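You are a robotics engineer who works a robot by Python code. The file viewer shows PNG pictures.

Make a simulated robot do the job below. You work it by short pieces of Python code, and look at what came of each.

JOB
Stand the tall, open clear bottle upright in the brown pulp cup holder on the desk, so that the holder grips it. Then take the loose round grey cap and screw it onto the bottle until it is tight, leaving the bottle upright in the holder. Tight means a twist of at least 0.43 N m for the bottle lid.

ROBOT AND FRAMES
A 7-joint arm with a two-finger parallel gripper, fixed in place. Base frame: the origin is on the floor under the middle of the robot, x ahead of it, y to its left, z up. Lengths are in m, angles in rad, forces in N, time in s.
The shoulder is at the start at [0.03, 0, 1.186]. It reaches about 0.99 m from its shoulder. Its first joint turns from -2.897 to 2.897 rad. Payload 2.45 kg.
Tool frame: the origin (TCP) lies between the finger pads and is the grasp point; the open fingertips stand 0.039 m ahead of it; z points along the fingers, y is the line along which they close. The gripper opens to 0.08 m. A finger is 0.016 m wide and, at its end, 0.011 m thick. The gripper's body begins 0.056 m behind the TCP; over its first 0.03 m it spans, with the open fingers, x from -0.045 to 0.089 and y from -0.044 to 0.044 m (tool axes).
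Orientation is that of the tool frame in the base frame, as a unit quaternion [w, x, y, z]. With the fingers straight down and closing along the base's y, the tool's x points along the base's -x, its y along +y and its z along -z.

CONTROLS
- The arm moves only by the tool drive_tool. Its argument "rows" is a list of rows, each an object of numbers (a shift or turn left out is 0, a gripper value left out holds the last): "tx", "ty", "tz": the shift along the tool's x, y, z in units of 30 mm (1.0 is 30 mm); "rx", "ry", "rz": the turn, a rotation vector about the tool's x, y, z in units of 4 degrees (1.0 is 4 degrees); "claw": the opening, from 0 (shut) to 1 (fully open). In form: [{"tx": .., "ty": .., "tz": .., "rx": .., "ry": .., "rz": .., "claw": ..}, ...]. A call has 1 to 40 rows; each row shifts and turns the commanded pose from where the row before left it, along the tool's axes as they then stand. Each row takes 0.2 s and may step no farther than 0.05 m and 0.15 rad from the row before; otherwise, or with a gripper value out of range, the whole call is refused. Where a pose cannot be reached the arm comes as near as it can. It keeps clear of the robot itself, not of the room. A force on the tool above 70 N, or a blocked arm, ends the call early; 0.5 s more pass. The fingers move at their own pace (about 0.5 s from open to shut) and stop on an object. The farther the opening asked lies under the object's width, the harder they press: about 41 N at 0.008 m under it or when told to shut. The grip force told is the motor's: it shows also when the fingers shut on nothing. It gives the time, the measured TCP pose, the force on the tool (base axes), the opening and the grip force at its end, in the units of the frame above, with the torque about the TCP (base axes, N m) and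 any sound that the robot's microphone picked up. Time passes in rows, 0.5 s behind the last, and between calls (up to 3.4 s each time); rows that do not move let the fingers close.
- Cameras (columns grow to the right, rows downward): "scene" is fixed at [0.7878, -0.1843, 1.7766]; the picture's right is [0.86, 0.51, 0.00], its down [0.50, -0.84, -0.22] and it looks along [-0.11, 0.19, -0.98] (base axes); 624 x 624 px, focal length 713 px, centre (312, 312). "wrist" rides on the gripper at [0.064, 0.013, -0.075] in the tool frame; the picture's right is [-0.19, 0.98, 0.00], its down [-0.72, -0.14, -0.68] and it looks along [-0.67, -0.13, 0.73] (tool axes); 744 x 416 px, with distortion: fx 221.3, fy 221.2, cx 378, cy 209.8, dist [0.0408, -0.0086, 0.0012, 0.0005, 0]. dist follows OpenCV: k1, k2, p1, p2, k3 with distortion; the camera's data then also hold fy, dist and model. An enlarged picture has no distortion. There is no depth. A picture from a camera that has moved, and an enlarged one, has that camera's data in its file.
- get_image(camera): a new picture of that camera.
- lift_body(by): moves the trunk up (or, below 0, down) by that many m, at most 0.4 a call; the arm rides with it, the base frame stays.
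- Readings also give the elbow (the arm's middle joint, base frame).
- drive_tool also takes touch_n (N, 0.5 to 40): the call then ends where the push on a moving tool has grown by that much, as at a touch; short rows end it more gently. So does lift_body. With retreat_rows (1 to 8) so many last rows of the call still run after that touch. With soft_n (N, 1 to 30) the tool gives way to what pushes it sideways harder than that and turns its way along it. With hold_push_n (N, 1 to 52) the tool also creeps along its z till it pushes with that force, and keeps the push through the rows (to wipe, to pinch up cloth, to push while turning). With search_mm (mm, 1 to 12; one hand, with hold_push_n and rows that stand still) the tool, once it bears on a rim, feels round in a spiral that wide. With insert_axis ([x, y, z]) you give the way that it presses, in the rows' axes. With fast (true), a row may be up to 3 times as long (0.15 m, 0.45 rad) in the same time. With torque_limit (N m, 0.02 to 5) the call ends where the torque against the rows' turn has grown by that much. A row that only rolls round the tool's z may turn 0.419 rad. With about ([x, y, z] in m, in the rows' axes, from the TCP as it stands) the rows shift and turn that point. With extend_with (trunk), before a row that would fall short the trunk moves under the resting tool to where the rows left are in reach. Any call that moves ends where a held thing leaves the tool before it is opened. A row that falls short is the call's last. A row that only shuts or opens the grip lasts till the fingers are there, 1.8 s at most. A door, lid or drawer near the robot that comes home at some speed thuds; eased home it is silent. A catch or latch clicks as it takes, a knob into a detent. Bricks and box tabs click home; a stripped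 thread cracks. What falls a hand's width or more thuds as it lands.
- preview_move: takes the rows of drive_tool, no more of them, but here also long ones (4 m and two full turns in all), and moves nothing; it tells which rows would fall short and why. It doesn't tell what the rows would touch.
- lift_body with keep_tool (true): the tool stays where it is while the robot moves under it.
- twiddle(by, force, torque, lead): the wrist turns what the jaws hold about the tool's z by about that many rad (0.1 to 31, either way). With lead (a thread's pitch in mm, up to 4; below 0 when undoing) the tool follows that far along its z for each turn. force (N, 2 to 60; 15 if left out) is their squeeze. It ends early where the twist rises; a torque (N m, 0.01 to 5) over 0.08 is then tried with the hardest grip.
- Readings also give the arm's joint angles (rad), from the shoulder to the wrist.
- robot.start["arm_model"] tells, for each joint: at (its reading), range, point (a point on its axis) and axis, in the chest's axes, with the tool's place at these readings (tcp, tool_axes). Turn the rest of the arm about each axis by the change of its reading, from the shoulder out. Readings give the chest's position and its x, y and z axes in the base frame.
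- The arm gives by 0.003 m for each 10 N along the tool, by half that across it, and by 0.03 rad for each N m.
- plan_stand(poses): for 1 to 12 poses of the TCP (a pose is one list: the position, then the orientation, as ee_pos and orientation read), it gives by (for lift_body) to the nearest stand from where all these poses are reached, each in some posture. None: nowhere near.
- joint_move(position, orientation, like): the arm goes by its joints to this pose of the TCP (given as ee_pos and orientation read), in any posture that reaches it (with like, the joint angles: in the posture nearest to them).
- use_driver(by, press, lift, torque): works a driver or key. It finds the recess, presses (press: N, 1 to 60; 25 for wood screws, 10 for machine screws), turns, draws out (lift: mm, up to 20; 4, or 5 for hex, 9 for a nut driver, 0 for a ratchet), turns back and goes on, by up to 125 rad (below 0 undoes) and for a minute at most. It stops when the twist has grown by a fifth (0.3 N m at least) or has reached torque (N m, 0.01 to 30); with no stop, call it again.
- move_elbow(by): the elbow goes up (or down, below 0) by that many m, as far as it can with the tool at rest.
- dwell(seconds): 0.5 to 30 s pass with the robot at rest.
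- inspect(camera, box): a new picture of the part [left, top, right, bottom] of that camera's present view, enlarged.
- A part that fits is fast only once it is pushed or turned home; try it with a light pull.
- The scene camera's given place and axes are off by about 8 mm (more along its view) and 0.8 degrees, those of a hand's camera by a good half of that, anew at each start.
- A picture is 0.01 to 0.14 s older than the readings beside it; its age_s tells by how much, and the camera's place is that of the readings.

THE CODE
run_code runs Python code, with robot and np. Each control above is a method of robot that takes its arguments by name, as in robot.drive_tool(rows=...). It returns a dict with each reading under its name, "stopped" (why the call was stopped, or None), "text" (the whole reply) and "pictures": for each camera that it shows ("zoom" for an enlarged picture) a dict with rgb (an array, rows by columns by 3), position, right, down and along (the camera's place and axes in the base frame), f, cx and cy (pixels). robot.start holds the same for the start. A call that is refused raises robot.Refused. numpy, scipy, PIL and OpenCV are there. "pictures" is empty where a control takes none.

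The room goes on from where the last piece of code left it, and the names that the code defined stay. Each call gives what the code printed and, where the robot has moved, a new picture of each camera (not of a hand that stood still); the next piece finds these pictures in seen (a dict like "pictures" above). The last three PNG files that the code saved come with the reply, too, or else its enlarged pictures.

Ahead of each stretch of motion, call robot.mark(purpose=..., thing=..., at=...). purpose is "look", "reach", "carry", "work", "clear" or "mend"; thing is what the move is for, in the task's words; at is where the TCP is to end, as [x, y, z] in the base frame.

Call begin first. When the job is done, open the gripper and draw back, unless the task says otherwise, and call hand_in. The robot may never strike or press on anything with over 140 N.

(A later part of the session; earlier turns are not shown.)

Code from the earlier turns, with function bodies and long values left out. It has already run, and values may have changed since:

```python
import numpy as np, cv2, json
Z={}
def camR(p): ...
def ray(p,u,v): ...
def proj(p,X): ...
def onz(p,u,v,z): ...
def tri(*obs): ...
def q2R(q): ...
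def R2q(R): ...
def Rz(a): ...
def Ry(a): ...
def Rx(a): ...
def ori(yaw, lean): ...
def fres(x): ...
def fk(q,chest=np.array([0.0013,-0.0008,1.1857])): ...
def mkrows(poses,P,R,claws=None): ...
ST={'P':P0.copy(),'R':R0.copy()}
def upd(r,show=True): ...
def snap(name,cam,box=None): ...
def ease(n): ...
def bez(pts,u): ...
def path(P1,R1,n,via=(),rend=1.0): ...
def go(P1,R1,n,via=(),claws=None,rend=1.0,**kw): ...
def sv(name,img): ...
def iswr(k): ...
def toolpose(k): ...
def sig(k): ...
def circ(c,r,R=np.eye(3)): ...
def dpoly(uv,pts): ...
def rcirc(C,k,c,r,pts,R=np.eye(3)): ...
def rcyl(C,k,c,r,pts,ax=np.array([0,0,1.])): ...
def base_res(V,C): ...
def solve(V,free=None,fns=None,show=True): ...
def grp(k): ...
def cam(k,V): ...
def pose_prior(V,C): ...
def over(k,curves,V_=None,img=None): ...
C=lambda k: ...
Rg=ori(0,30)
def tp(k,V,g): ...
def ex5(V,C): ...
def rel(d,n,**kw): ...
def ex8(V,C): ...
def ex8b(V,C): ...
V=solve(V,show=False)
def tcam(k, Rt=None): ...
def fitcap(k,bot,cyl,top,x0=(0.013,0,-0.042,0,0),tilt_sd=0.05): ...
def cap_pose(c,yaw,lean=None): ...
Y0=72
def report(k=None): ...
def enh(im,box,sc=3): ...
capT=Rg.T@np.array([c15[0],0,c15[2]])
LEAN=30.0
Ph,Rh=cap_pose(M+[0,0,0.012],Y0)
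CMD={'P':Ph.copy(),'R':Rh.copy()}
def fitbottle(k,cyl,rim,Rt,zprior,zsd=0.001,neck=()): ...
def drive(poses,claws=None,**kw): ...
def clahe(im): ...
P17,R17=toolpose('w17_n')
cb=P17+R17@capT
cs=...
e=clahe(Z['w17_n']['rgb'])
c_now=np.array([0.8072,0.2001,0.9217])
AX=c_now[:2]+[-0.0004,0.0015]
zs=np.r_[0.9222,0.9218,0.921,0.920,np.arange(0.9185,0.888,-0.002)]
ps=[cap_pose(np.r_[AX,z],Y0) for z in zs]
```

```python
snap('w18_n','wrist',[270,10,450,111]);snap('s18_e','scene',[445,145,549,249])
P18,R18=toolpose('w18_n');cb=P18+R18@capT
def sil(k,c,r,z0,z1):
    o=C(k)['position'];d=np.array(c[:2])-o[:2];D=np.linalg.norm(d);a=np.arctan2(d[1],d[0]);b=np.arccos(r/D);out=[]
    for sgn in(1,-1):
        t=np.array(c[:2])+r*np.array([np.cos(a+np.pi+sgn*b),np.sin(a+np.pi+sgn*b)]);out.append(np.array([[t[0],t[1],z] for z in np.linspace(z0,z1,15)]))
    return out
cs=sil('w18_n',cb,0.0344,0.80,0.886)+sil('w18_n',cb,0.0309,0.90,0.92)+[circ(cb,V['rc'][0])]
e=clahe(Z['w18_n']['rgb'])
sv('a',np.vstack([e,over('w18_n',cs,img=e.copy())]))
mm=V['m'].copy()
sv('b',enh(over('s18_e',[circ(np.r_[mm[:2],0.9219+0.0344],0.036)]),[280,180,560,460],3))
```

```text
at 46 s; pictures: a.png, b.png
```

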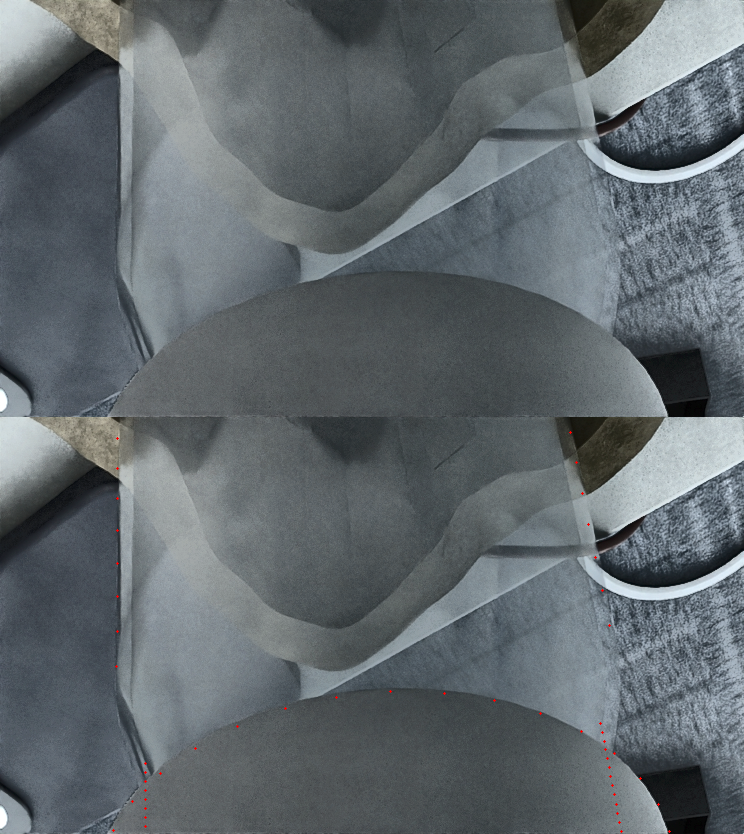

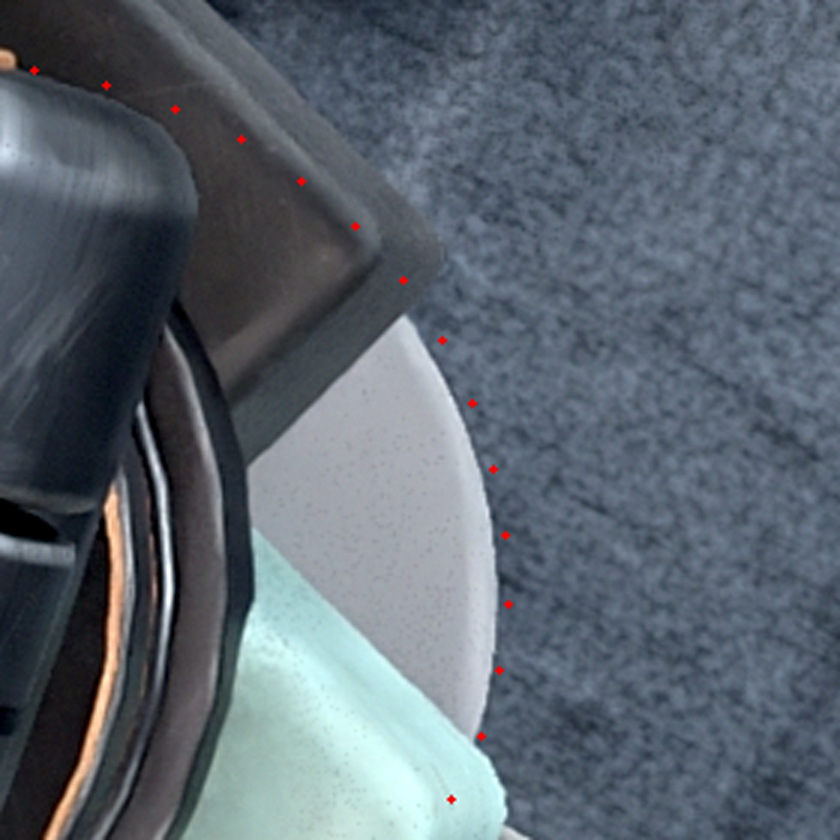

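```python
DOWN=(ori(0,LEAN).T@np.array([0,0,-1.])).tolist();print(DOWN)
robot.mark(purpose='work',thing='seat the grey cap on the bottle neck',at=[0.805,0.193,0.945])
r=upd(robot.drive_tool(rows=[{}]*8,hold_push_n=7,insert_axis=DOWN))
def cop(r):
    F=np.array(r['ft_force']);T=np.array(r['ft_torque']);c=ST['R']@capT;Tc=T-np.cross(c,F)
    print('F',F,'T about cap bottom',Tc,'centre of pressure',np.array([-Tc[1],Tc[0]])/F[2])
cop(r)
snap('w19_c','wrist',[180,0,580,224]);report('w19_c')
```

```text
[0.49999999999999994, 0.0, 0.8660254037844387]
t: 47.9
ee_pos: [0.805, 0.1931, 0.9483]
orientation: [0.211, -0.568, 0.78, 0.155]
ft_force: [-1.4, -0.3, 7.2]
mean force: [0.03, 0.23, 1.37]
ft_torque: [-0.12, 0.14, -0.01]
width: 0.0726
finger_force: 40.7
joint angles: [0.093, 1.204, 0.621, 0.794, -0.108, 0.99, -1.117]
elbow: [0.4225, -0.0146, 1.2023]
joints allow a turn about the tool's z of: [4.363, -2.094]
trunk travel left (down, up): [-0.114, 0.426]
chest position: [0.0006, -0.0001, 1.0854]
chest axes: [[1.0, 0.0001, 0.0002], [-0.0001, 1.0, 0.0], [-0.0002, 0.0, 1.0]]
F [-1.4 -0.3  7.2] T about cap bottom [-0.1689  0.1002 -0.0212] centre of pressure [-0.0139 -0.0235]
read cap bottom [0.8077 0.2016 0.9062] axis tilt deg (x,y) [ 0.   -0.38] yaw 72.16
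pic cap bottom [0.807  0.2016 0.9051] axis tilt deg (x,y) [ 0.01 -0.45] yaw 72.27
cmd cap bottom [0.8078 0.2013 0.9219] axis tilt deg (x,y) [-0.06 -0.53] yaw 72.32
at 48 s; pictures: scene, wrist, 145_zoom.png
```

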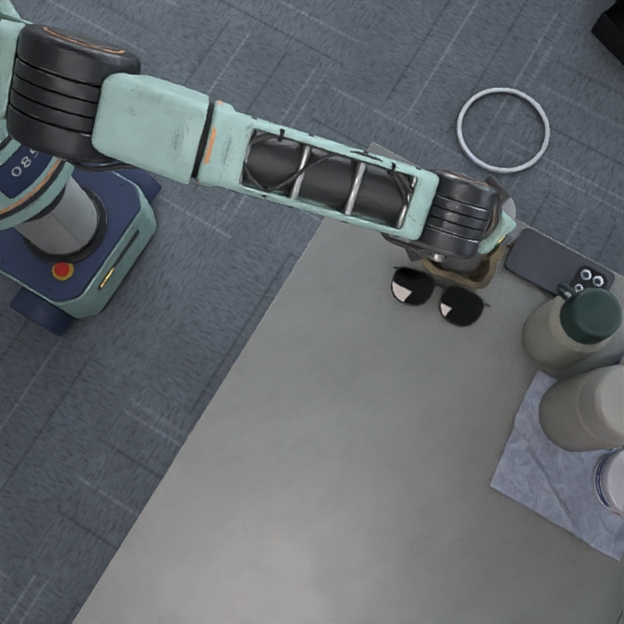

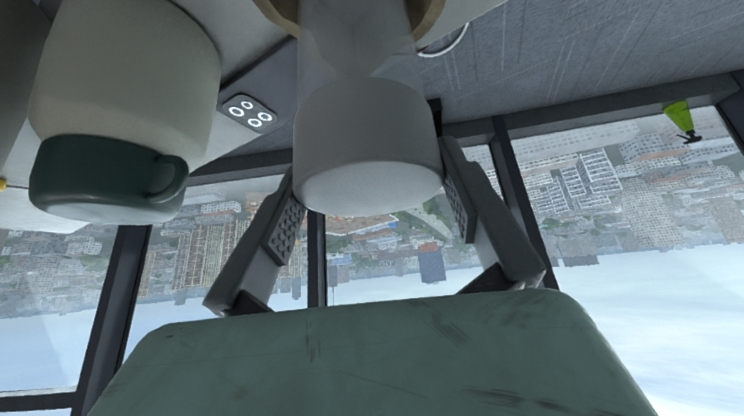

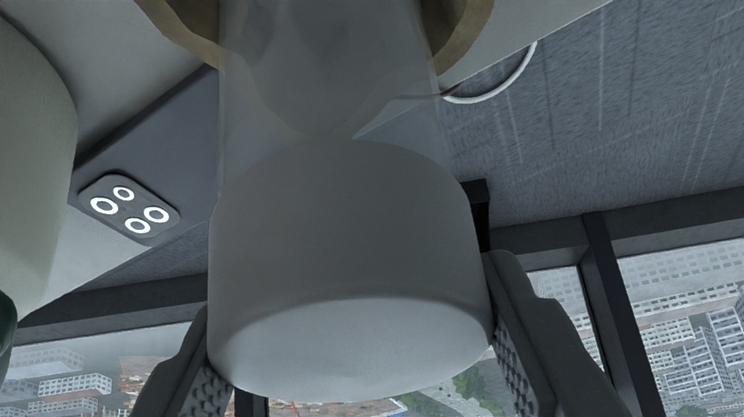

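```python
def turn_rows(deg,rate=4.0,ramp=True,tilt=None):
    n=int(np.ceil(abs(deg)/rate))+(1 if ramp else 0);w=np.ones(n)
    if ramp and n>2: w[0]=w[-1]=0.5
    w*=deg/w.sum();rows=[]
    for i,a in enumerate(w):
        v=np.array(DOWN)*a/4
        if tilt is not None and i==0: v=v+ST['R'].T@np.array(tilt)/4
        rows.append(dict(rx=float(v[0]),ry=float(v[1]),rz=float(v[2])))
    return rows
robot.mark(purpose='work',thing='screw the grey cap onto the bottle',at=cap_pose([0.8075,0.2015,0.905],-46)[0].tolist())
r=upd(robot.drive_tool(rows=turn_rows(28,tilt=[-0.25,0,0]),about=capT.tolist(),hold_push_n=9,insert_axis=DOWN,torque_limit=0.18))
cop(r)
snap('w20_c','wrist',[180,0,580,224]);snap('s20_h','scene',[414,175,538,299]);report('w20_c')
```

```text
t: 50.0
ee_pos: [0.8013, 0.1953, 0.9487]
orientation: [0.243, -0.364, 0.894, 0.098]
ft_force: [0.9, -1.3, 8.9]
ft_torque: [-0.08, 0.02, 0.15]
width: 0.0726
finger_force: 40.5
joint angles: [0.024, 1.037, 0.417, 1.079, -0.075, 0.63, -0.607]
elbow: [0.3987, 0.0035, 1.2611]
joints allow a turn about the tool's z of: [4.189, -2.793]
trunk travel left (down, up): [-0.114, 0.426]
chest position: [-0.0002, -0.0009, 1.0856]
chest axes: [[1.0, -0.0011, 0.0003], [0.0011, 1.0, 0.0003], [-0.0003, -0.0003, 1.0]]
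F [ 0.9 -1.3  8.9] T about cap bottom [-0.0805  0.1154  0.164 ] centre of pressure [-0.013 -0.009]
read cap bottom [0.8078 0.2015 0.9066] axis tilt deg (x,y) [-0.33 -0.19] yaw 44.28
pic cap bottom [0.8089 0.2011 0.9047] axis tilt deg (x,y) [-0.17 -0.18] yaw 44.4
cmd cap bottom [0.8078 0.2013 0.9219] axis tilt deg (x,y) [-0.06 -0.53] yaw 72.32
at 50 s; pictures: scene, wrist, 148_zoom.png, 149_zoom.png
```

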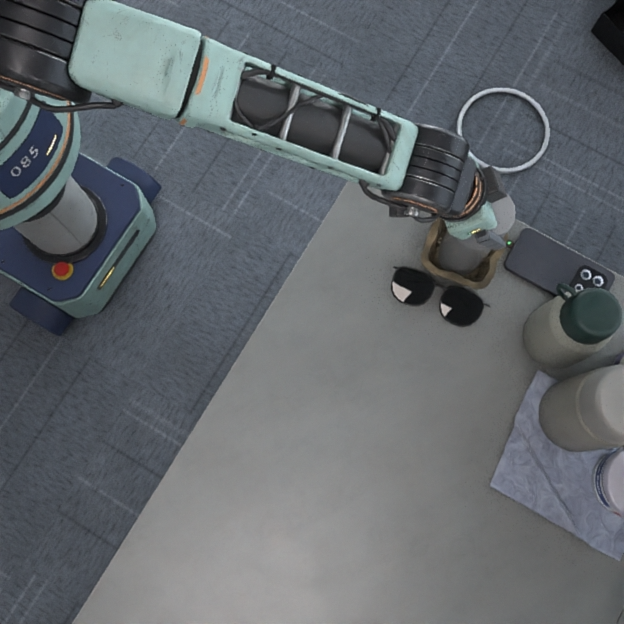

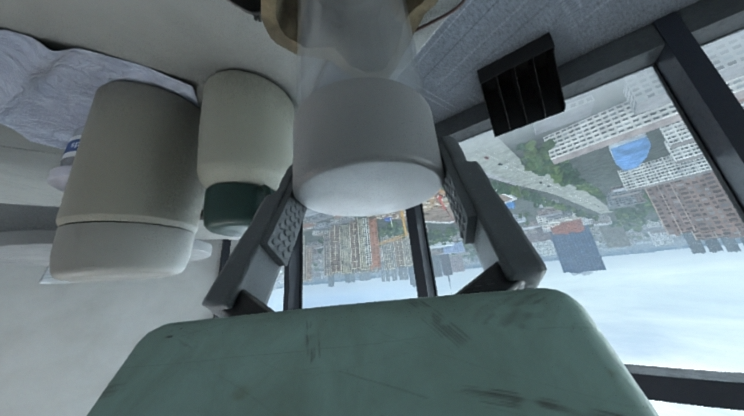

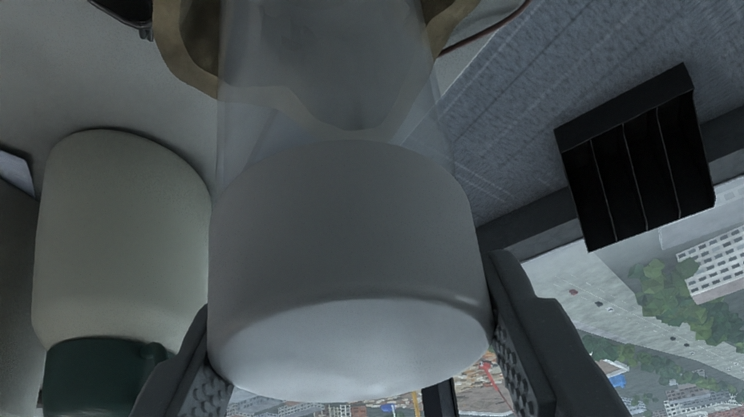

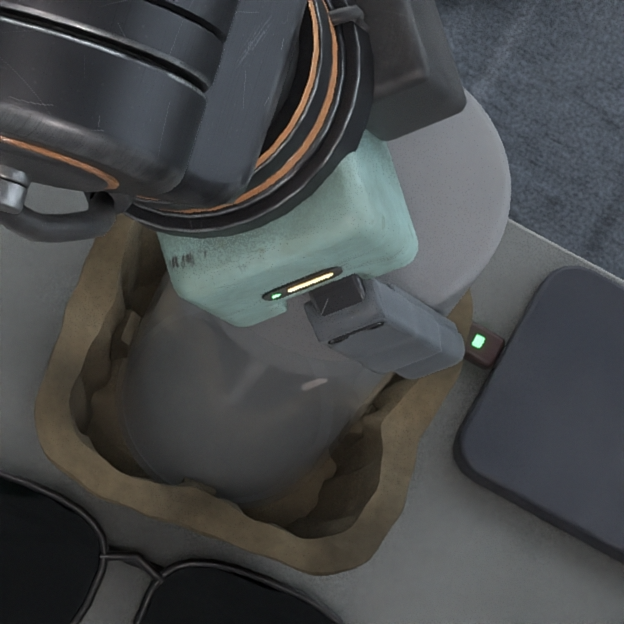

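```python
r=upd(robot.drive_tool(rows=turn_rows(90,rate=5),about=capT.tolist(),hold_push_n=8,insert_axis=DOWN,torque_limit=0.14))
cop(r)
snap('w21_c','wrist',[180,0,580,224]);snap('s21_h','scene',[414,175,538,299]);report('w21_c')
```

```text
t: 54.4
ee_pos: [0.8008, 0.2083, 0.9475]
orientation: [0.241, 0.373, 0.89, -0.101]
ft_force: [0.0, -1.0, 7.6]
ft_torque: [-0.03, 0.01, 0.06]
width: 0.0726
finger_force: 40.1
joint angles: [-0.576, 1.21, -0.567, 0.757, 0.042, 1.026, 1.187]
elbow: [0.3703, 0.1934, 1.1983]
joints allow a turn about the tool's z of: [1.92, -4.538]
trunk travel left (down, up): [-0.114, 0.426]
chest position: [-0.0003, 0.0001, 1.0841]
chest axes: [[1.0, 0.0002, 0.0002], [-0.0002, 1.0, 0.0001], [-0.0002, -0.0001, 1.0]]
F [ 0.  -1.   7.6] T about cap bottom [0.0603 0.0574 0.0662] centre of pressure [-0.0076  0.0079]
read cap bottom [0.807  0.202  0.9054] axis tilt deg (x,y) [-0.21  0.22] yaw -45.48
pic cap bottom [0.8065 0.2005 0.9043] axis tilt deg (x,y) [-0.39  0.15] yaw -45.46
cmd cap bottom [0.8078 0.2013 0.9219] axis tilt deg (x,y) [-0.06 -0.53] yaw 72.32
at 54 s; pictures: scene, wrist, 152_zoom.png, 153_zoom.png
```

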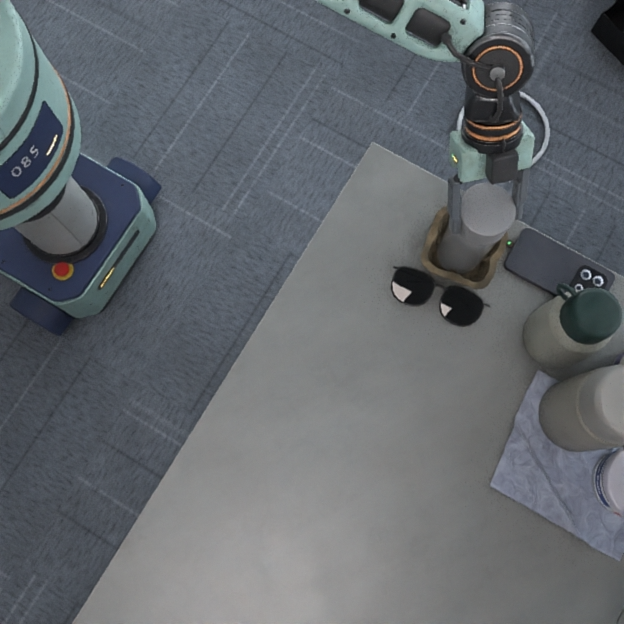

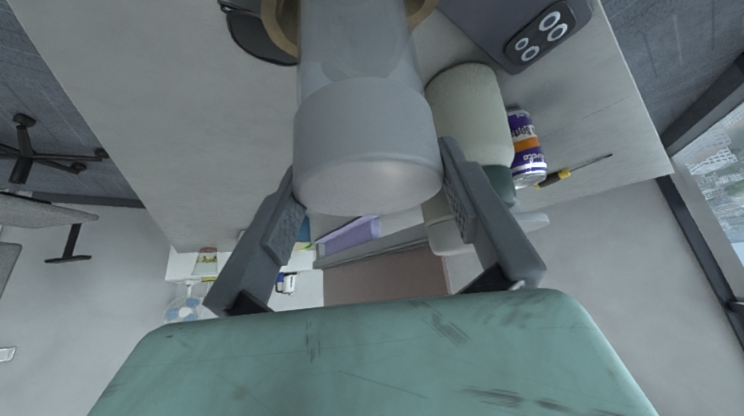

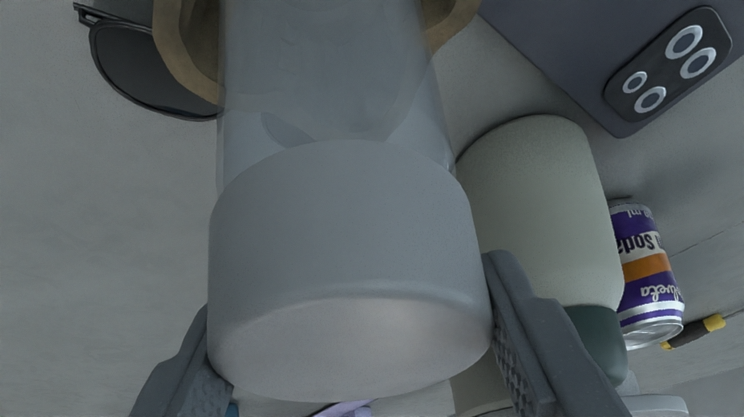

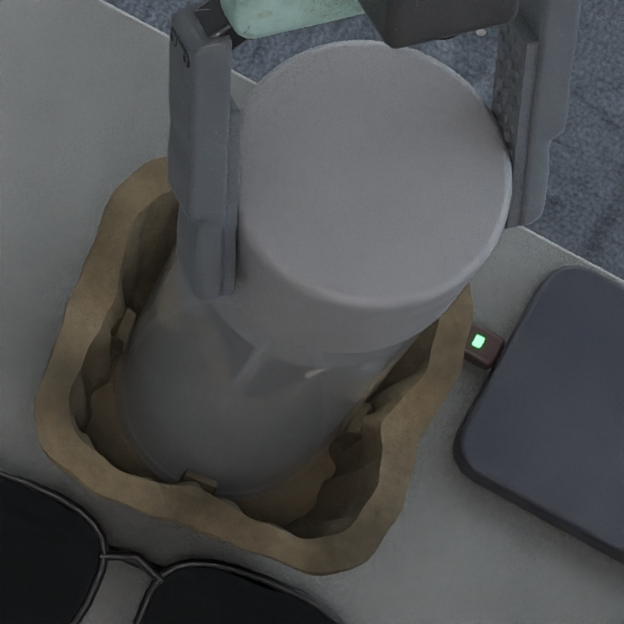

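```python
def yaw_now(): R=ST['R'];return float(np.degrees(np.arctan2(-R[0,1],R[1,1])))
robot.mark(purpose='work',thing='screw the grey cap onto the bottle (wind back for the next stroke)',at=cap_pose([0.8075,0.2015,0.90],72)[0].tolist())
r=upd(robot.drive_tool(rows=[{'claw':1.0}]));report()
snap('s22_h','scene',[414,175,538,299]);snap('w22_c','wrist',[180,0,580,224])
if r['width']>0.079:
    r=upd(robot.drive_tool(rows=turn_rows(-118,rate=6.5),about=capT.tolist(),touch_n=4))
    snap('w23_c','wrist',[180,0,580,224]);report('w23_c')
```

```text
t: 55.6
ee_pos: [0.8017, 0.2087, 0.9459]
orientation: [0.241, 0.373, 0.89, -0.101]
ft_force: [0.3, -0.1, 0.3]
mean force: [0.07, -0.38, 1.11]
ft_torque: [-0.03, -0.01, 0.03]
width: 0.0801
finger_force: 0.0
joint angles: [-0.574, 1.211, -0.567, 0.754, 0.042, 1.028, 1.187]
elbow: [0.3727, 0.194, 1.1968]
joints allow a turn about the tool's z of: [1.92, -4.538]
trunk travel left (down, up): [-0.114, 0.426]
chest position: [0.0002, 0.0003, 1.0841]
chest axes: [[1.0, 0.0003, -0.0003], [-0.0003, 1.0, -0.0001], [0.0003, 0.0001, 1.0]]
read cap bottom [0.8079 0.2024 0.9038] axis tilt deg (x,y) [-0.21  0.22] yaw -45.48
cmd cap bottom [0.8078 0.2013 0.9219] axis tilt deg (x,y) [-0.06 -0.53] yaw 72.32
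t: 60.1
ee_pos: [0.8041, 0.1924, 0.943]
orientation: [0.209, -0.568, 0.781, 0.152]
ft_force: [0.1, -0.1, 0.5]
ft_torque: [0.0, 0.0, 0.0]
width: 0.0801
finger_force: 0.0
joint angles: [0.087, 1.206, 0.614, 0.796, -0.112, 0.986, -1.115]
elbow: [0.4208, -0.012, 1.2001]
joints allow a turn about the tool's z of: [4.363, -2.094]
trunk travel left (down, up): [-0.114, 0.426]
chest position: [0.0007, 0.0011, 1.0847]
chest axes: [[1.0, -0.0002, -0.0005], [0.0002, 1.0, -0.0001], [0.0005, 0.0001, 1.0]]
read cap bottom [0.8068 0.2006 0.9009] axis tilt deg (x,y) [0.01 0.03] yaw 72.05
pic cap bottom [0.8078 0.2012 0.901 ] axis tilt deg (x,y) [0.14 0.01] yaw 72.31
cmd cap bottom [0.8078 0.2013 0.9219] axis tilt deg (x,y) [-0.06 -0.53] yaw 72.32
at 60 s; pictures: scene, wrist, 156_zoom.png, 157_zoom.png, 159_zoom.png
```

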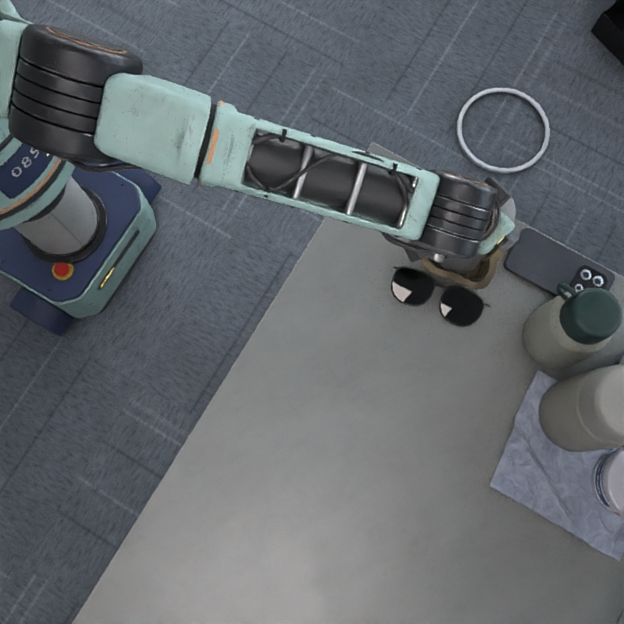

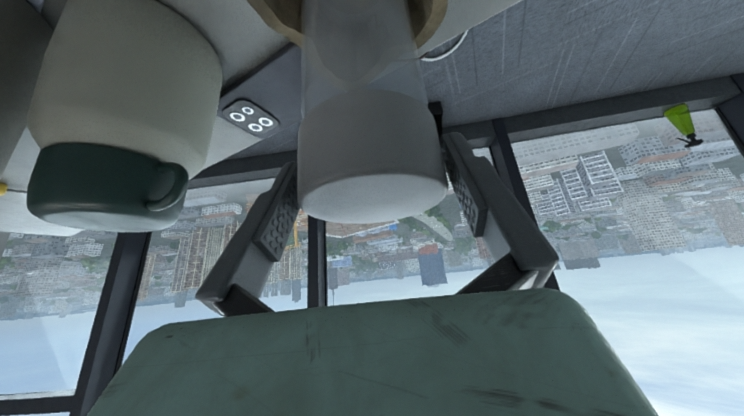

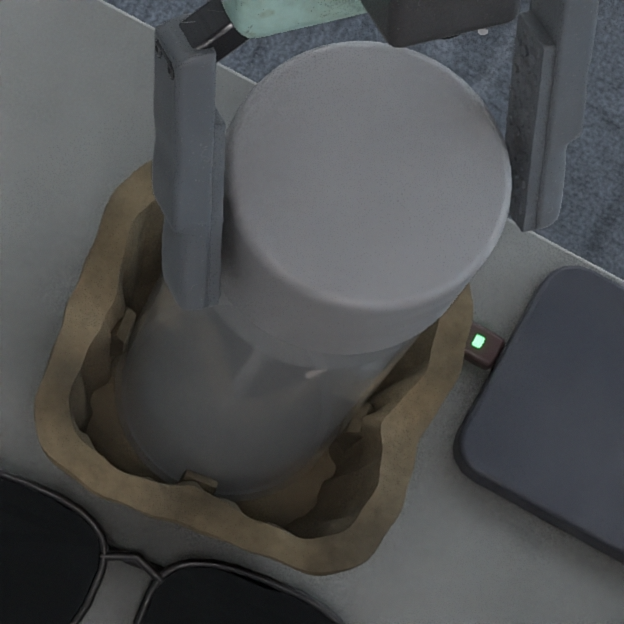

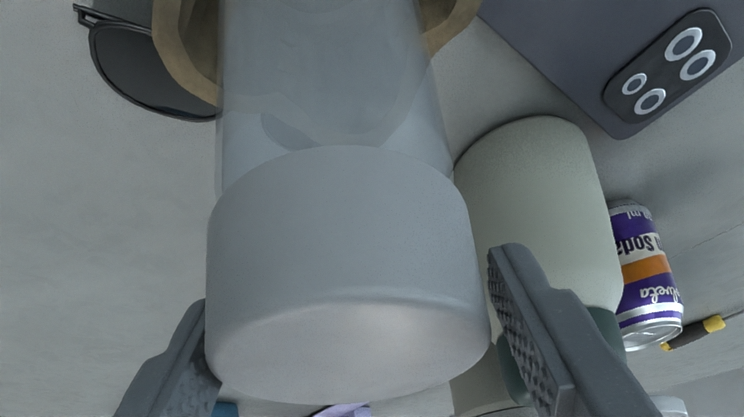

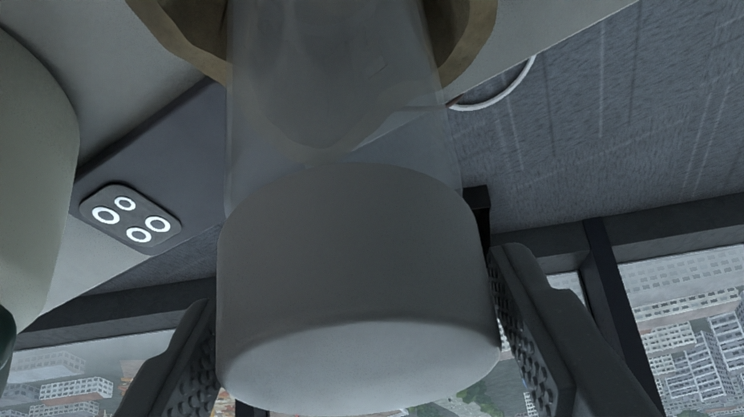

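```python
from scipy.ndimage import map_coordinates, gaussian_filter
c23=fitcap('w23_c',[(220,232),(238,202),(280,176),(345,162),(400,167),(440,181),(467,204)],[(218,270),(216,350),(482,255),(496,325)],[(260,412),(440,400),(480,380)],x0=(0.009,0,-0.038,0,0),tilt_sd=0.005)
print('cap abs',(ST['P']+toolpose('w23_c')[0])/2+ST['R']@Rg.T@c23[:3])
def grip(cfit,gain=0.6):
    global capT
    d=Rg.T@np.array([(cfit[0]-0.0087)*gain,cfit[1]*gain,0])/0.03
    capT=Rg.T@np.array([0.0087,0,cfit[2]])
    return upd(robot.drive_tool(rows=[dict(tx=float(d[0]),ty=float(d[1]),tz=float(d[2])),{'claw':0.0}]))
robot.mark(purpose='work',thing='screw the grey cap onto the bottle',at=cap_pose([0.807,0.2015,0.90],-46)[0].tolist())
r=grip(c23)
r=upd(robot.drive_tool(rows=turn_rows(118,rate=5),about=capT.tolist(),hold_push_n=9,insert_axis=DOWN,torque_limit=0.22))
cop(r)
snap('w24_c','wrist',[180,0,580,224]);snap('s24_h','scene',[414,175,538,299]);report('w24_c')
```

```text
cap bottom [ 0.0101  0.0008 -0.0373] tilt deg [-0.0386 -0.1789] res [-0.1 -0.6 -0.6  1.   0.9  0.4 -0.3  0.2  0.2 -1.5 -1.2 -0.6 -1.2  1.7  0.6 -0.2]
cap abs [0.807  0.2025 0.9058]
t: 61.2
ee_pos: [0.8057, 0.196, 0.9433]
orientation: [0.206, -0.569, 0.781, 0.153]
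ft_force: [-0.2, 0.4, -0.3]
ft_torque: [0.0, 0.02, -0.03]
width: 0.0728
finger_force: 40.8
joint angles: [0.084, 1.21, 0.614, 0.789, -0.112, 0.991, -1.112]
elbow: [0.4213, -0.0093, 1.1998]
joints allow a turn about the tool's z of: [4.363, -2.094]
trunk travel left (down, up): [-0.114, 0.426]
chest position: [0.0006, 0.0011, 1.0847]
chest axes: [[1.0, -0.0002, -0.0004], [0.0002, 1.0, 0.0], [0.0004, 0.0, 1.0]]
t: 66.9
ee_pos: [0.8002, 0.2088, 0.943]
orientation: [0.239, 0.376, 0.889, -0.104]
ft_force: [-1.2, -2.1, 10.0]
ft_torque: [-0.15, 0.11, 0.07]
width: 0.0728
finger_force: 40.7
joint angles: [-0.578, 1.225, -0.578, 0.742, 0.054, 1.035, 1.189]
elbow: [0.3724, 0.195, 1.1926]
joints allow a turn about the tool's z of: [1.92, -4.538]
trunk travel left (down, up): [-0.114, 0.426]
chest position: [-0.0006, 0.0001, 1.0856]
chest axes: [[1.0, -0.0001, 0.0004], [0.0001, 1.0, 0.0002], [-0.0004, -0.0002, 1.0]]
F [-1.2 -2.1 10. ] T about cap bottom [-0.0068  0.1254  0.0904] centre of pressure [-0.0125 -0.0007]
read cap bottom [0.8062 0.2023 0.9057] axis tilt deg (x,y) [0.06 0.37] yaw -45.93
pic cap bottom [0.8053 0.2017 0.904 ] axis tilt deg (x,y) [-0.11  0.44] yaw -45.66
cmd cap bottom [0.8078 0.2012 0.9268] axis tilt deg (x,y) [-0.06 -0.53] yaw 72.32
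at 67 s; pictures: scene, wrist, 163_zoom.png, 164_zoom.png
```

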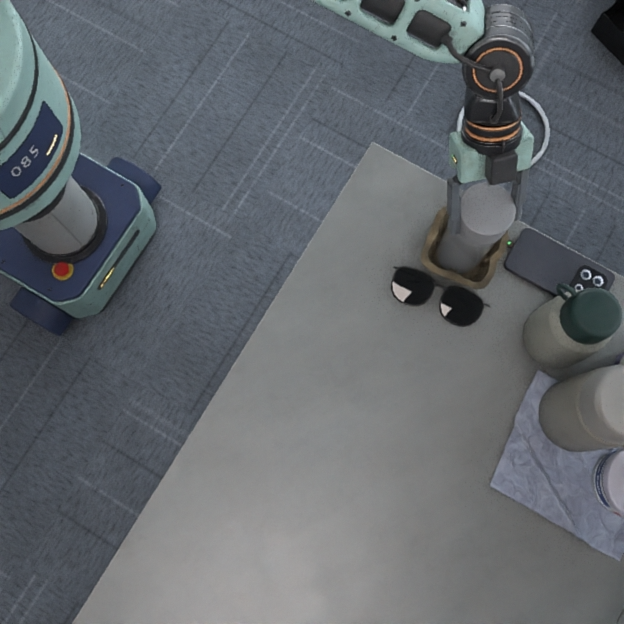

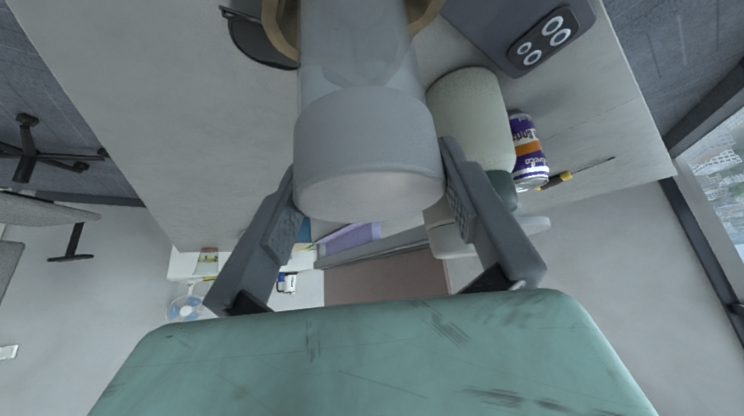

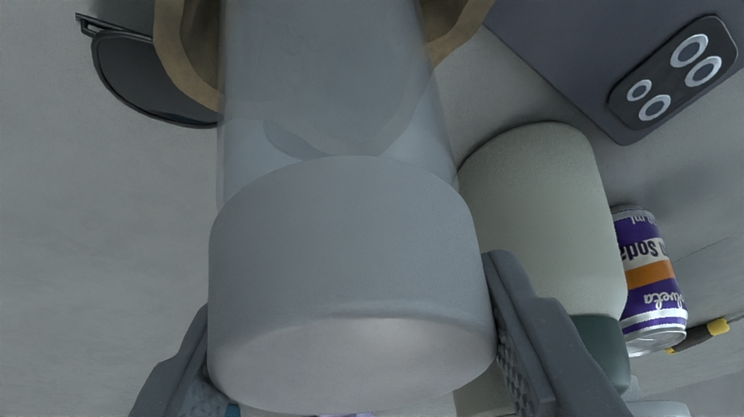

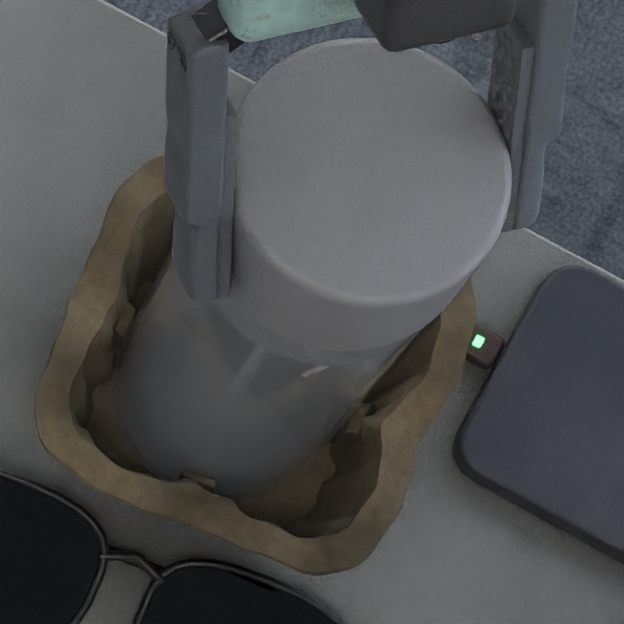

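```python
c24=fitcap('w24_c',[(211,230),(230,198),(272,171),(345,155),(400,160),(440,176),(466,200)],[(209,270),(207,350),(480,255),(494,325)],[(240,405),(440,398),(480,376)],x0=(0.009,0,-0.038,0,0),tilt_sd=0.005)
def windback(tag,deg=None,up=0.0):
    robot.mark(purpose='work',thing='screw the grey cap onto the bottle (wind back for the next stroke)',at=cap_pose([0.807,0.2015,0.902],72)[0].tolist())
    r=upd(robot.drive_tool(rows=rel([0,0,up],1)+[{'claw':1.0}]));report()
    snap(f's{tag}_h','scene',[414,175,538,299])
    if r['width']>0.079:
        r=upd(robot.drive_tool(rows=turn_rows(-(deg or (72-yaw_now())),rate=6.5),about=capT.tolist(),touch_n=4))
        snap(f'w{tag}_c','wrist',[180,0,600,235]);report(f'w{tag}_c')
windback(25,118,up=0.004)
```

```text
cap bottom [ 0.008  -0.     -0.0373] tilt deg [-0.0258 -0.0829] res [-0.1 -0.3 -0.3  0.2 -0.1  0.   0.4  0.7  0.6 -0.7 -0.5 -0.9 -1.4  1.   0.9 -0.5]
t: 67.7
ee_pos: [0.8011, 0.209, 0.9408]
orientation: [0.239, 0.376, 0.889, -0.104]
ft_force: [-0.9, 0.3, 0.4]
ft_torque: [0.01, 0.01, 0.01]
width: 0.08
finger_force: 0.1
joint angles: [-0.578, 1.225, -0.578, 0.745, 0.054, 1.031, 1.19]
elbow: [0.3724, 0.195, 1.1926]
joints allow a turn about the tool's z of: [1.92, -4.538]
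trunk travel left (down, up): [-0.114, 0.426]
chest position: [0.0004, 0.0009, 1.0846]
chest axes: [[1.0, 0.0, -0.0002], [0.0, 1.0, -0.0001], [0.0002, 0.0001, 1.0]]
read cap bottom [0.8071 0.2025 0.9035] axis tilt deg (x,y) [0.06 0.37] yaw -45.93
cmd cap bottom [0.8078 0.2012 0.9268] axis tilt deg (x,y) [-0.06 -0.53] yaw 72.32
t: 72.4
ee_pos: [0.8044, 0.1946, 0.9416]
orientation: [0.208, -0.569, 0.781, 0.152]
ft_force: [-0.2, -0.7, -0.2]
ft_torque: [0.02, 0.01, -0.03]
width: 0.08
finger_force: 0.0
joint angles: [0.084, 1.208, 0.609, 0.794, -0.106, 0.986, -1.117]
elbow: [0.425, -0.0125, 1.1996]
joints allow a turn about the tool's z of: [4.363, -2.094]
trunk travel left (down, up): [-0.114, 0.426]
chest position: [0.0005, 0.0008, 1.0847]
chest axes: [[1.0, -0.0001, -0.0005], [0.0001, 1.0, 0.0], [0.0005, 0.0, 1.0]]
read cap bottom [0.807  0.2028 0.9043] axis tilt deg (x,y) [0.08 0.12] yaw 72.16
pic cap bottom [0.8085 0.2025 0.9042] axis tilt deg (x,y) [0.23 0.07] yaw 72.3
cmd cap bottom [0.8078 0.2012 0.9268] axis tilt deg (x,y) [-0.06 -0.53] yaw 72.32
at 72 s; pictures: scene, wrist, 167_zoom.png, 169_zoom.png
```

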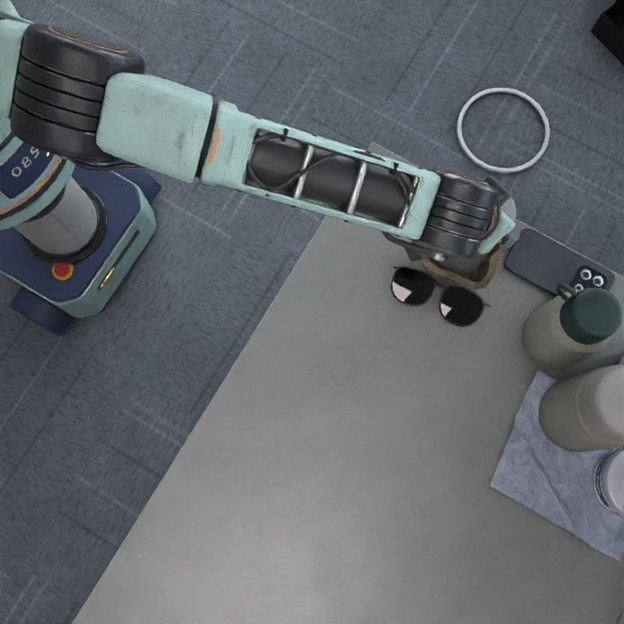

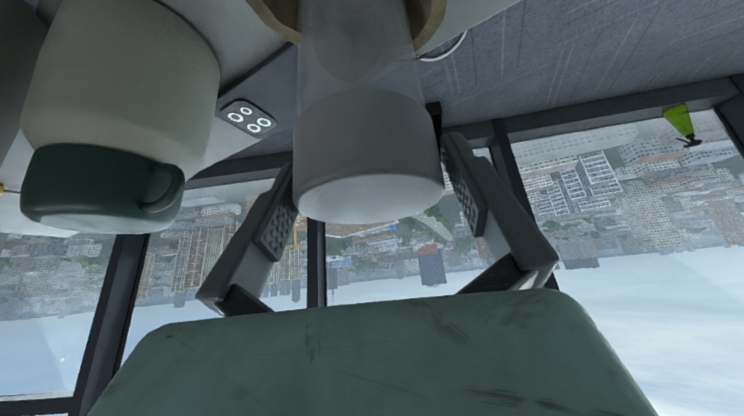

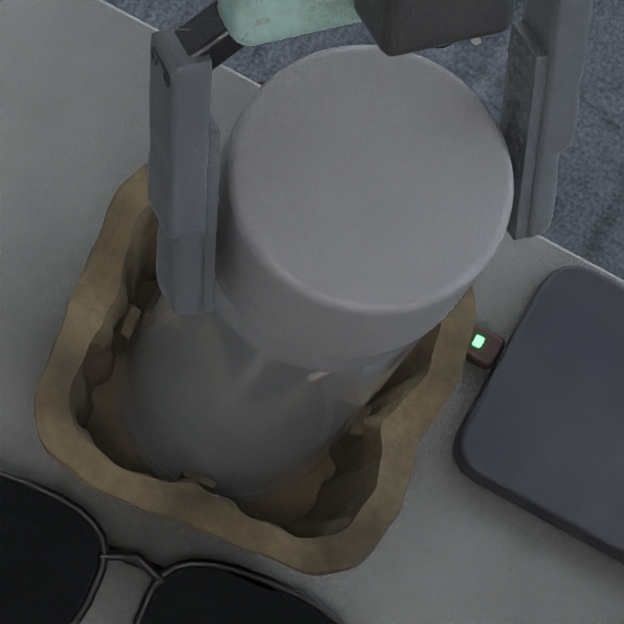

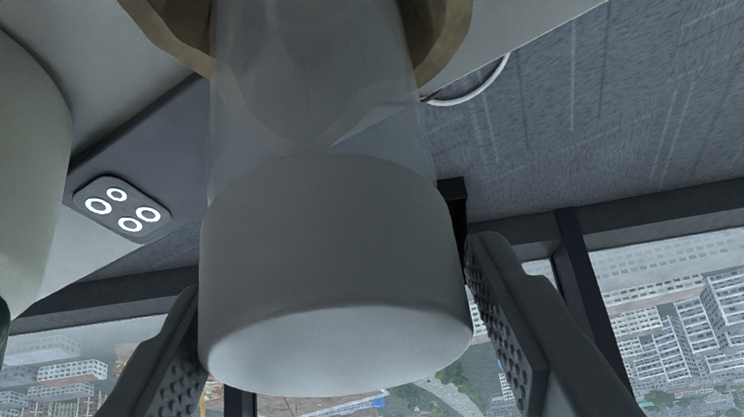

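```python
c25=fitcap('w25_c',[(202,224),(220,192),(260,167),(325,153),(380,158),(420,174),(445,198)],[(200,260),(198,335),(458,245),(471,312)],[(240,390),(310,397),(380,391),(440,372)],x0=(0.009,0,-0.038,0,0),tilt_sd=0.005)
print('cap abs',(ST['P']+toolpose('w25_c')[0])/2+ST['R']@Rg.T@c25[:3])
capT=Rg.T@np.array([0.0087,0,c25[2]])
robot.mark(purpose='work',thing='screw the grey cap onto the bottle',at=cap_pose([0.807,0.2015,0.903],-46)[0].tolist())
r=upd(robot.drive_tool(rows=[{'claw':0.0}]))
r=upd(robot.drive_tool(rows=[{},{},{}]+turn_rows(118,rate=4.5),about=capT.tolist(),hold_push_n=17,insert_axis=DOWN,torque_limit=0.28))
cop(r)
snap('w26_c','wrist',[180,0,600,235]);snap('s26_h','scene',[414,175,538,299]);report('w26_c')
```

```text
cap bottom [ 0.0087 -0.0003 -0.0368] tilt deg [ 0.0756 -0.0644] res [ 0.3 -0.2 -0.4  0.7  0.3 -0.  -0.2  0.   0.1 -0.5 -0.3 -0.  -0.6  0.1 -0.2  0.5  0.3]
cap abs [0.8081 0.2026 0.9047]
t: 73.6
ee_pos: [0.8047, 0.1945, 0.9417]
orientation: [0.208, -0.569, 0.781, 0.153]
ft_force: [1.1, -0.4, -0.3]
mean force: [-0.02, -0.09, 0.13]
ft_torque: [-0.03, 0.01, 0.0]
width: 0.0727
finger_force: 40.5
joint angles: [0.082, 1.211, 0.609, 0.789, -0.106, 0.99, -1.117]
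elbow: [0.4218, -0.0106, 1.1956]
joints allow a turn about the tool's z of: [4.363, -2.094]
trunk travel left (down, up): [-0.114, 0.426]
chest position: [0.0005, 0.0009, 1.0847]
chest axes: [[1.0, -0.0001, -0.0004], [0.0001, 1.0, -0.0001], [0.0004, 0.0001, 1.0]]
t: 80.5
ee_pos: [0.8001, 0.2084, 0.9401]
orientation: [0.243, 0.373, 0.889, -0.103]
ft_force: [0.1, -1.3, 18.2]
ft_torque: [-0.13, -0.04, 0.06]
width: 0.0727
finger_force: 40.8
joint angles: [-0.586, 1.227, -0.597, 0.756, 0.07, 1.016, 1.183]
elbow: [0.3701, 0.1976, 1.1932]
joints allow a turn about the tool's z of: [1.92, -4.538]
trunk travel left (down, up): [-0.114, 0.426]
chest position: [0.0001, 0.0, 1.0846]
chest axes: [[1.0, -0.0001, 0.0009], [0.0001, 1.0, 0.0003], [-0.0009, -0.0003, 1.0]]
F [ 0.1 -1.3 18.2] T about cap bottom [0.0368 0.0787 0.0676] centre of pressure [-0.0043  0.002 ]
read cap bottom [0.8064 0.2019 0.9034] axis tilt deg (x,y) [-0.36  0.52] yaw -45.55
pic cap bottom [0.8068 0.2009 0.9033] axis tilt deg (x,y) [-0.57  0.43] yaw -45.51
cmd cap bottom [0.8078 0.2012 0.9273] axis tilt deg (x,y) [-0.06 -0.53] yaw 72.32
at 81 s; pictures: scene, wrist, 173_zoom.png, 174_zoom.png
```

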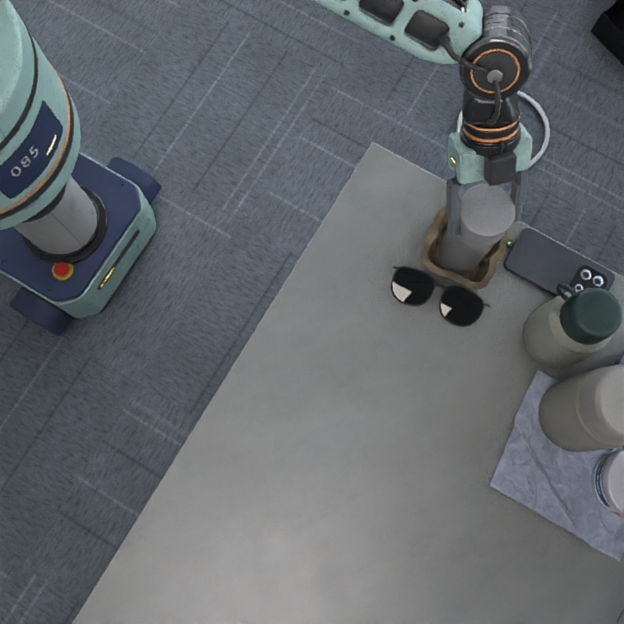

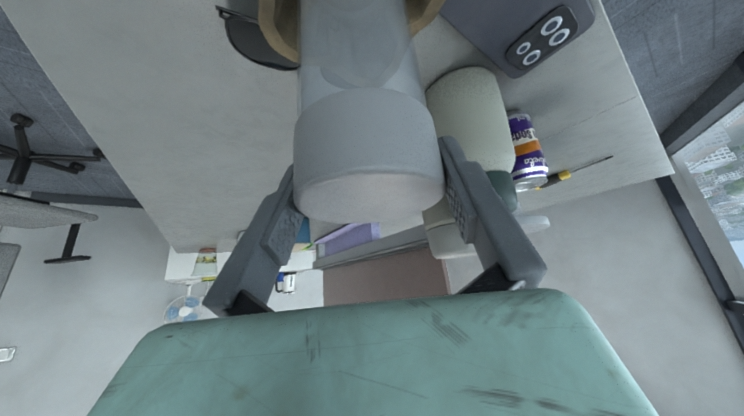

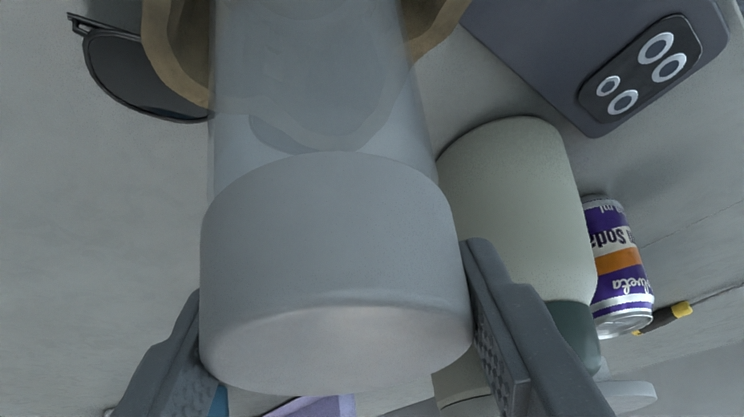

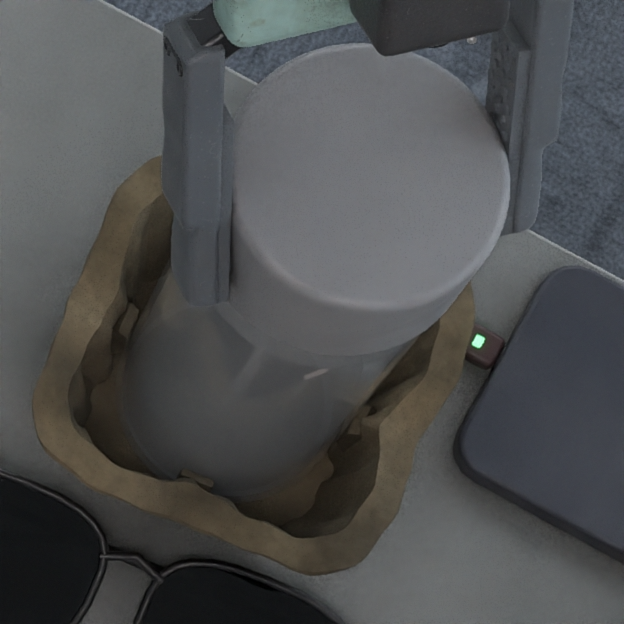

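```python
windback(27,118,up=0.008)
```

```text
t: 81.4
ee_pos: [0.7995, 0.2091, 0.9377]
orientation: [0.237, 0.374, 0.891, -0.102]
ft_force: [-0.2, 0.5, 0.0]
ft_torque: [0.0, -0.03, 0.01]
width: 0.08
finger_force: 0.0
joint angles: [-0.583, 1.227, -0.592, 0.754, 0.073, 1.025, 1.178]
elbow: [0.3687, 0.1951, 1.1948]
joints allow a turn about the tool's z of: [1.92, -4.538]
trunk travel left (down, up): [-0.114, 0.426]
chest position: [-0.0001, -0.0001, 1.0849]
chest axes: [[1.0, 0.0, -0.0003], [0.0, 1.0, -0.0001], [0.0003, 0.0001, 1.0]]
read cap bottom [0.8054 0.2028 0.9009] axis tilt deg (x,y) [0.25 0.11] yaw -45.61
cmd cap bottom [0.8078 0.2012 0.9273] axis tilt deg (x,y) [-0.06 -0.53] yaw 72.32
t: 86.0
ee_pos: [0.8044, 0.1954, 0.9375]
orientation: [0.208, -0.571, 0.779, 0.154]
ft_force: [-0.5, -0.4, -0.6]
ft_torque: [0.02, -0.04, -0.02]
width: 0.08
finger_force: 0.0
joint angles: [0.08, 1.215, 0.602, 0.789, -0.094, 0.986, -1.131]
elbow: [0.4228, -0.0099, 1.1958]
joints allow a turn about the tool's z of: [4.538, -2.094]
trunk travel left (down, up): [-0.114, 0.426]
chest position: [-0.0, -0.0002, 1.085]
chest axes: [[1.0, -0.0001, -0.0004], [0.0001, 1.0, -0.0001], [0.0004, 0.0001, 1.0]]
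read cap bottom [0.8069 0.2037 0.9007] axis tilt deg (x,y) [ 0.13 -0.04] yaw 72.52
pic cap bottom [0.8079 0.2028 0.9008] axis tilt deg (x,y) [ 0.25 -0.22] yaw 72.63
cmd cap bottom [0.8078 0.2012 0.9273] axis tilt deg (x,y) [-0.06 -0.53] yaw 72.32
at 86 s; pictures: scene, wrist, 177_zoom.png, 179_zoom.png
```

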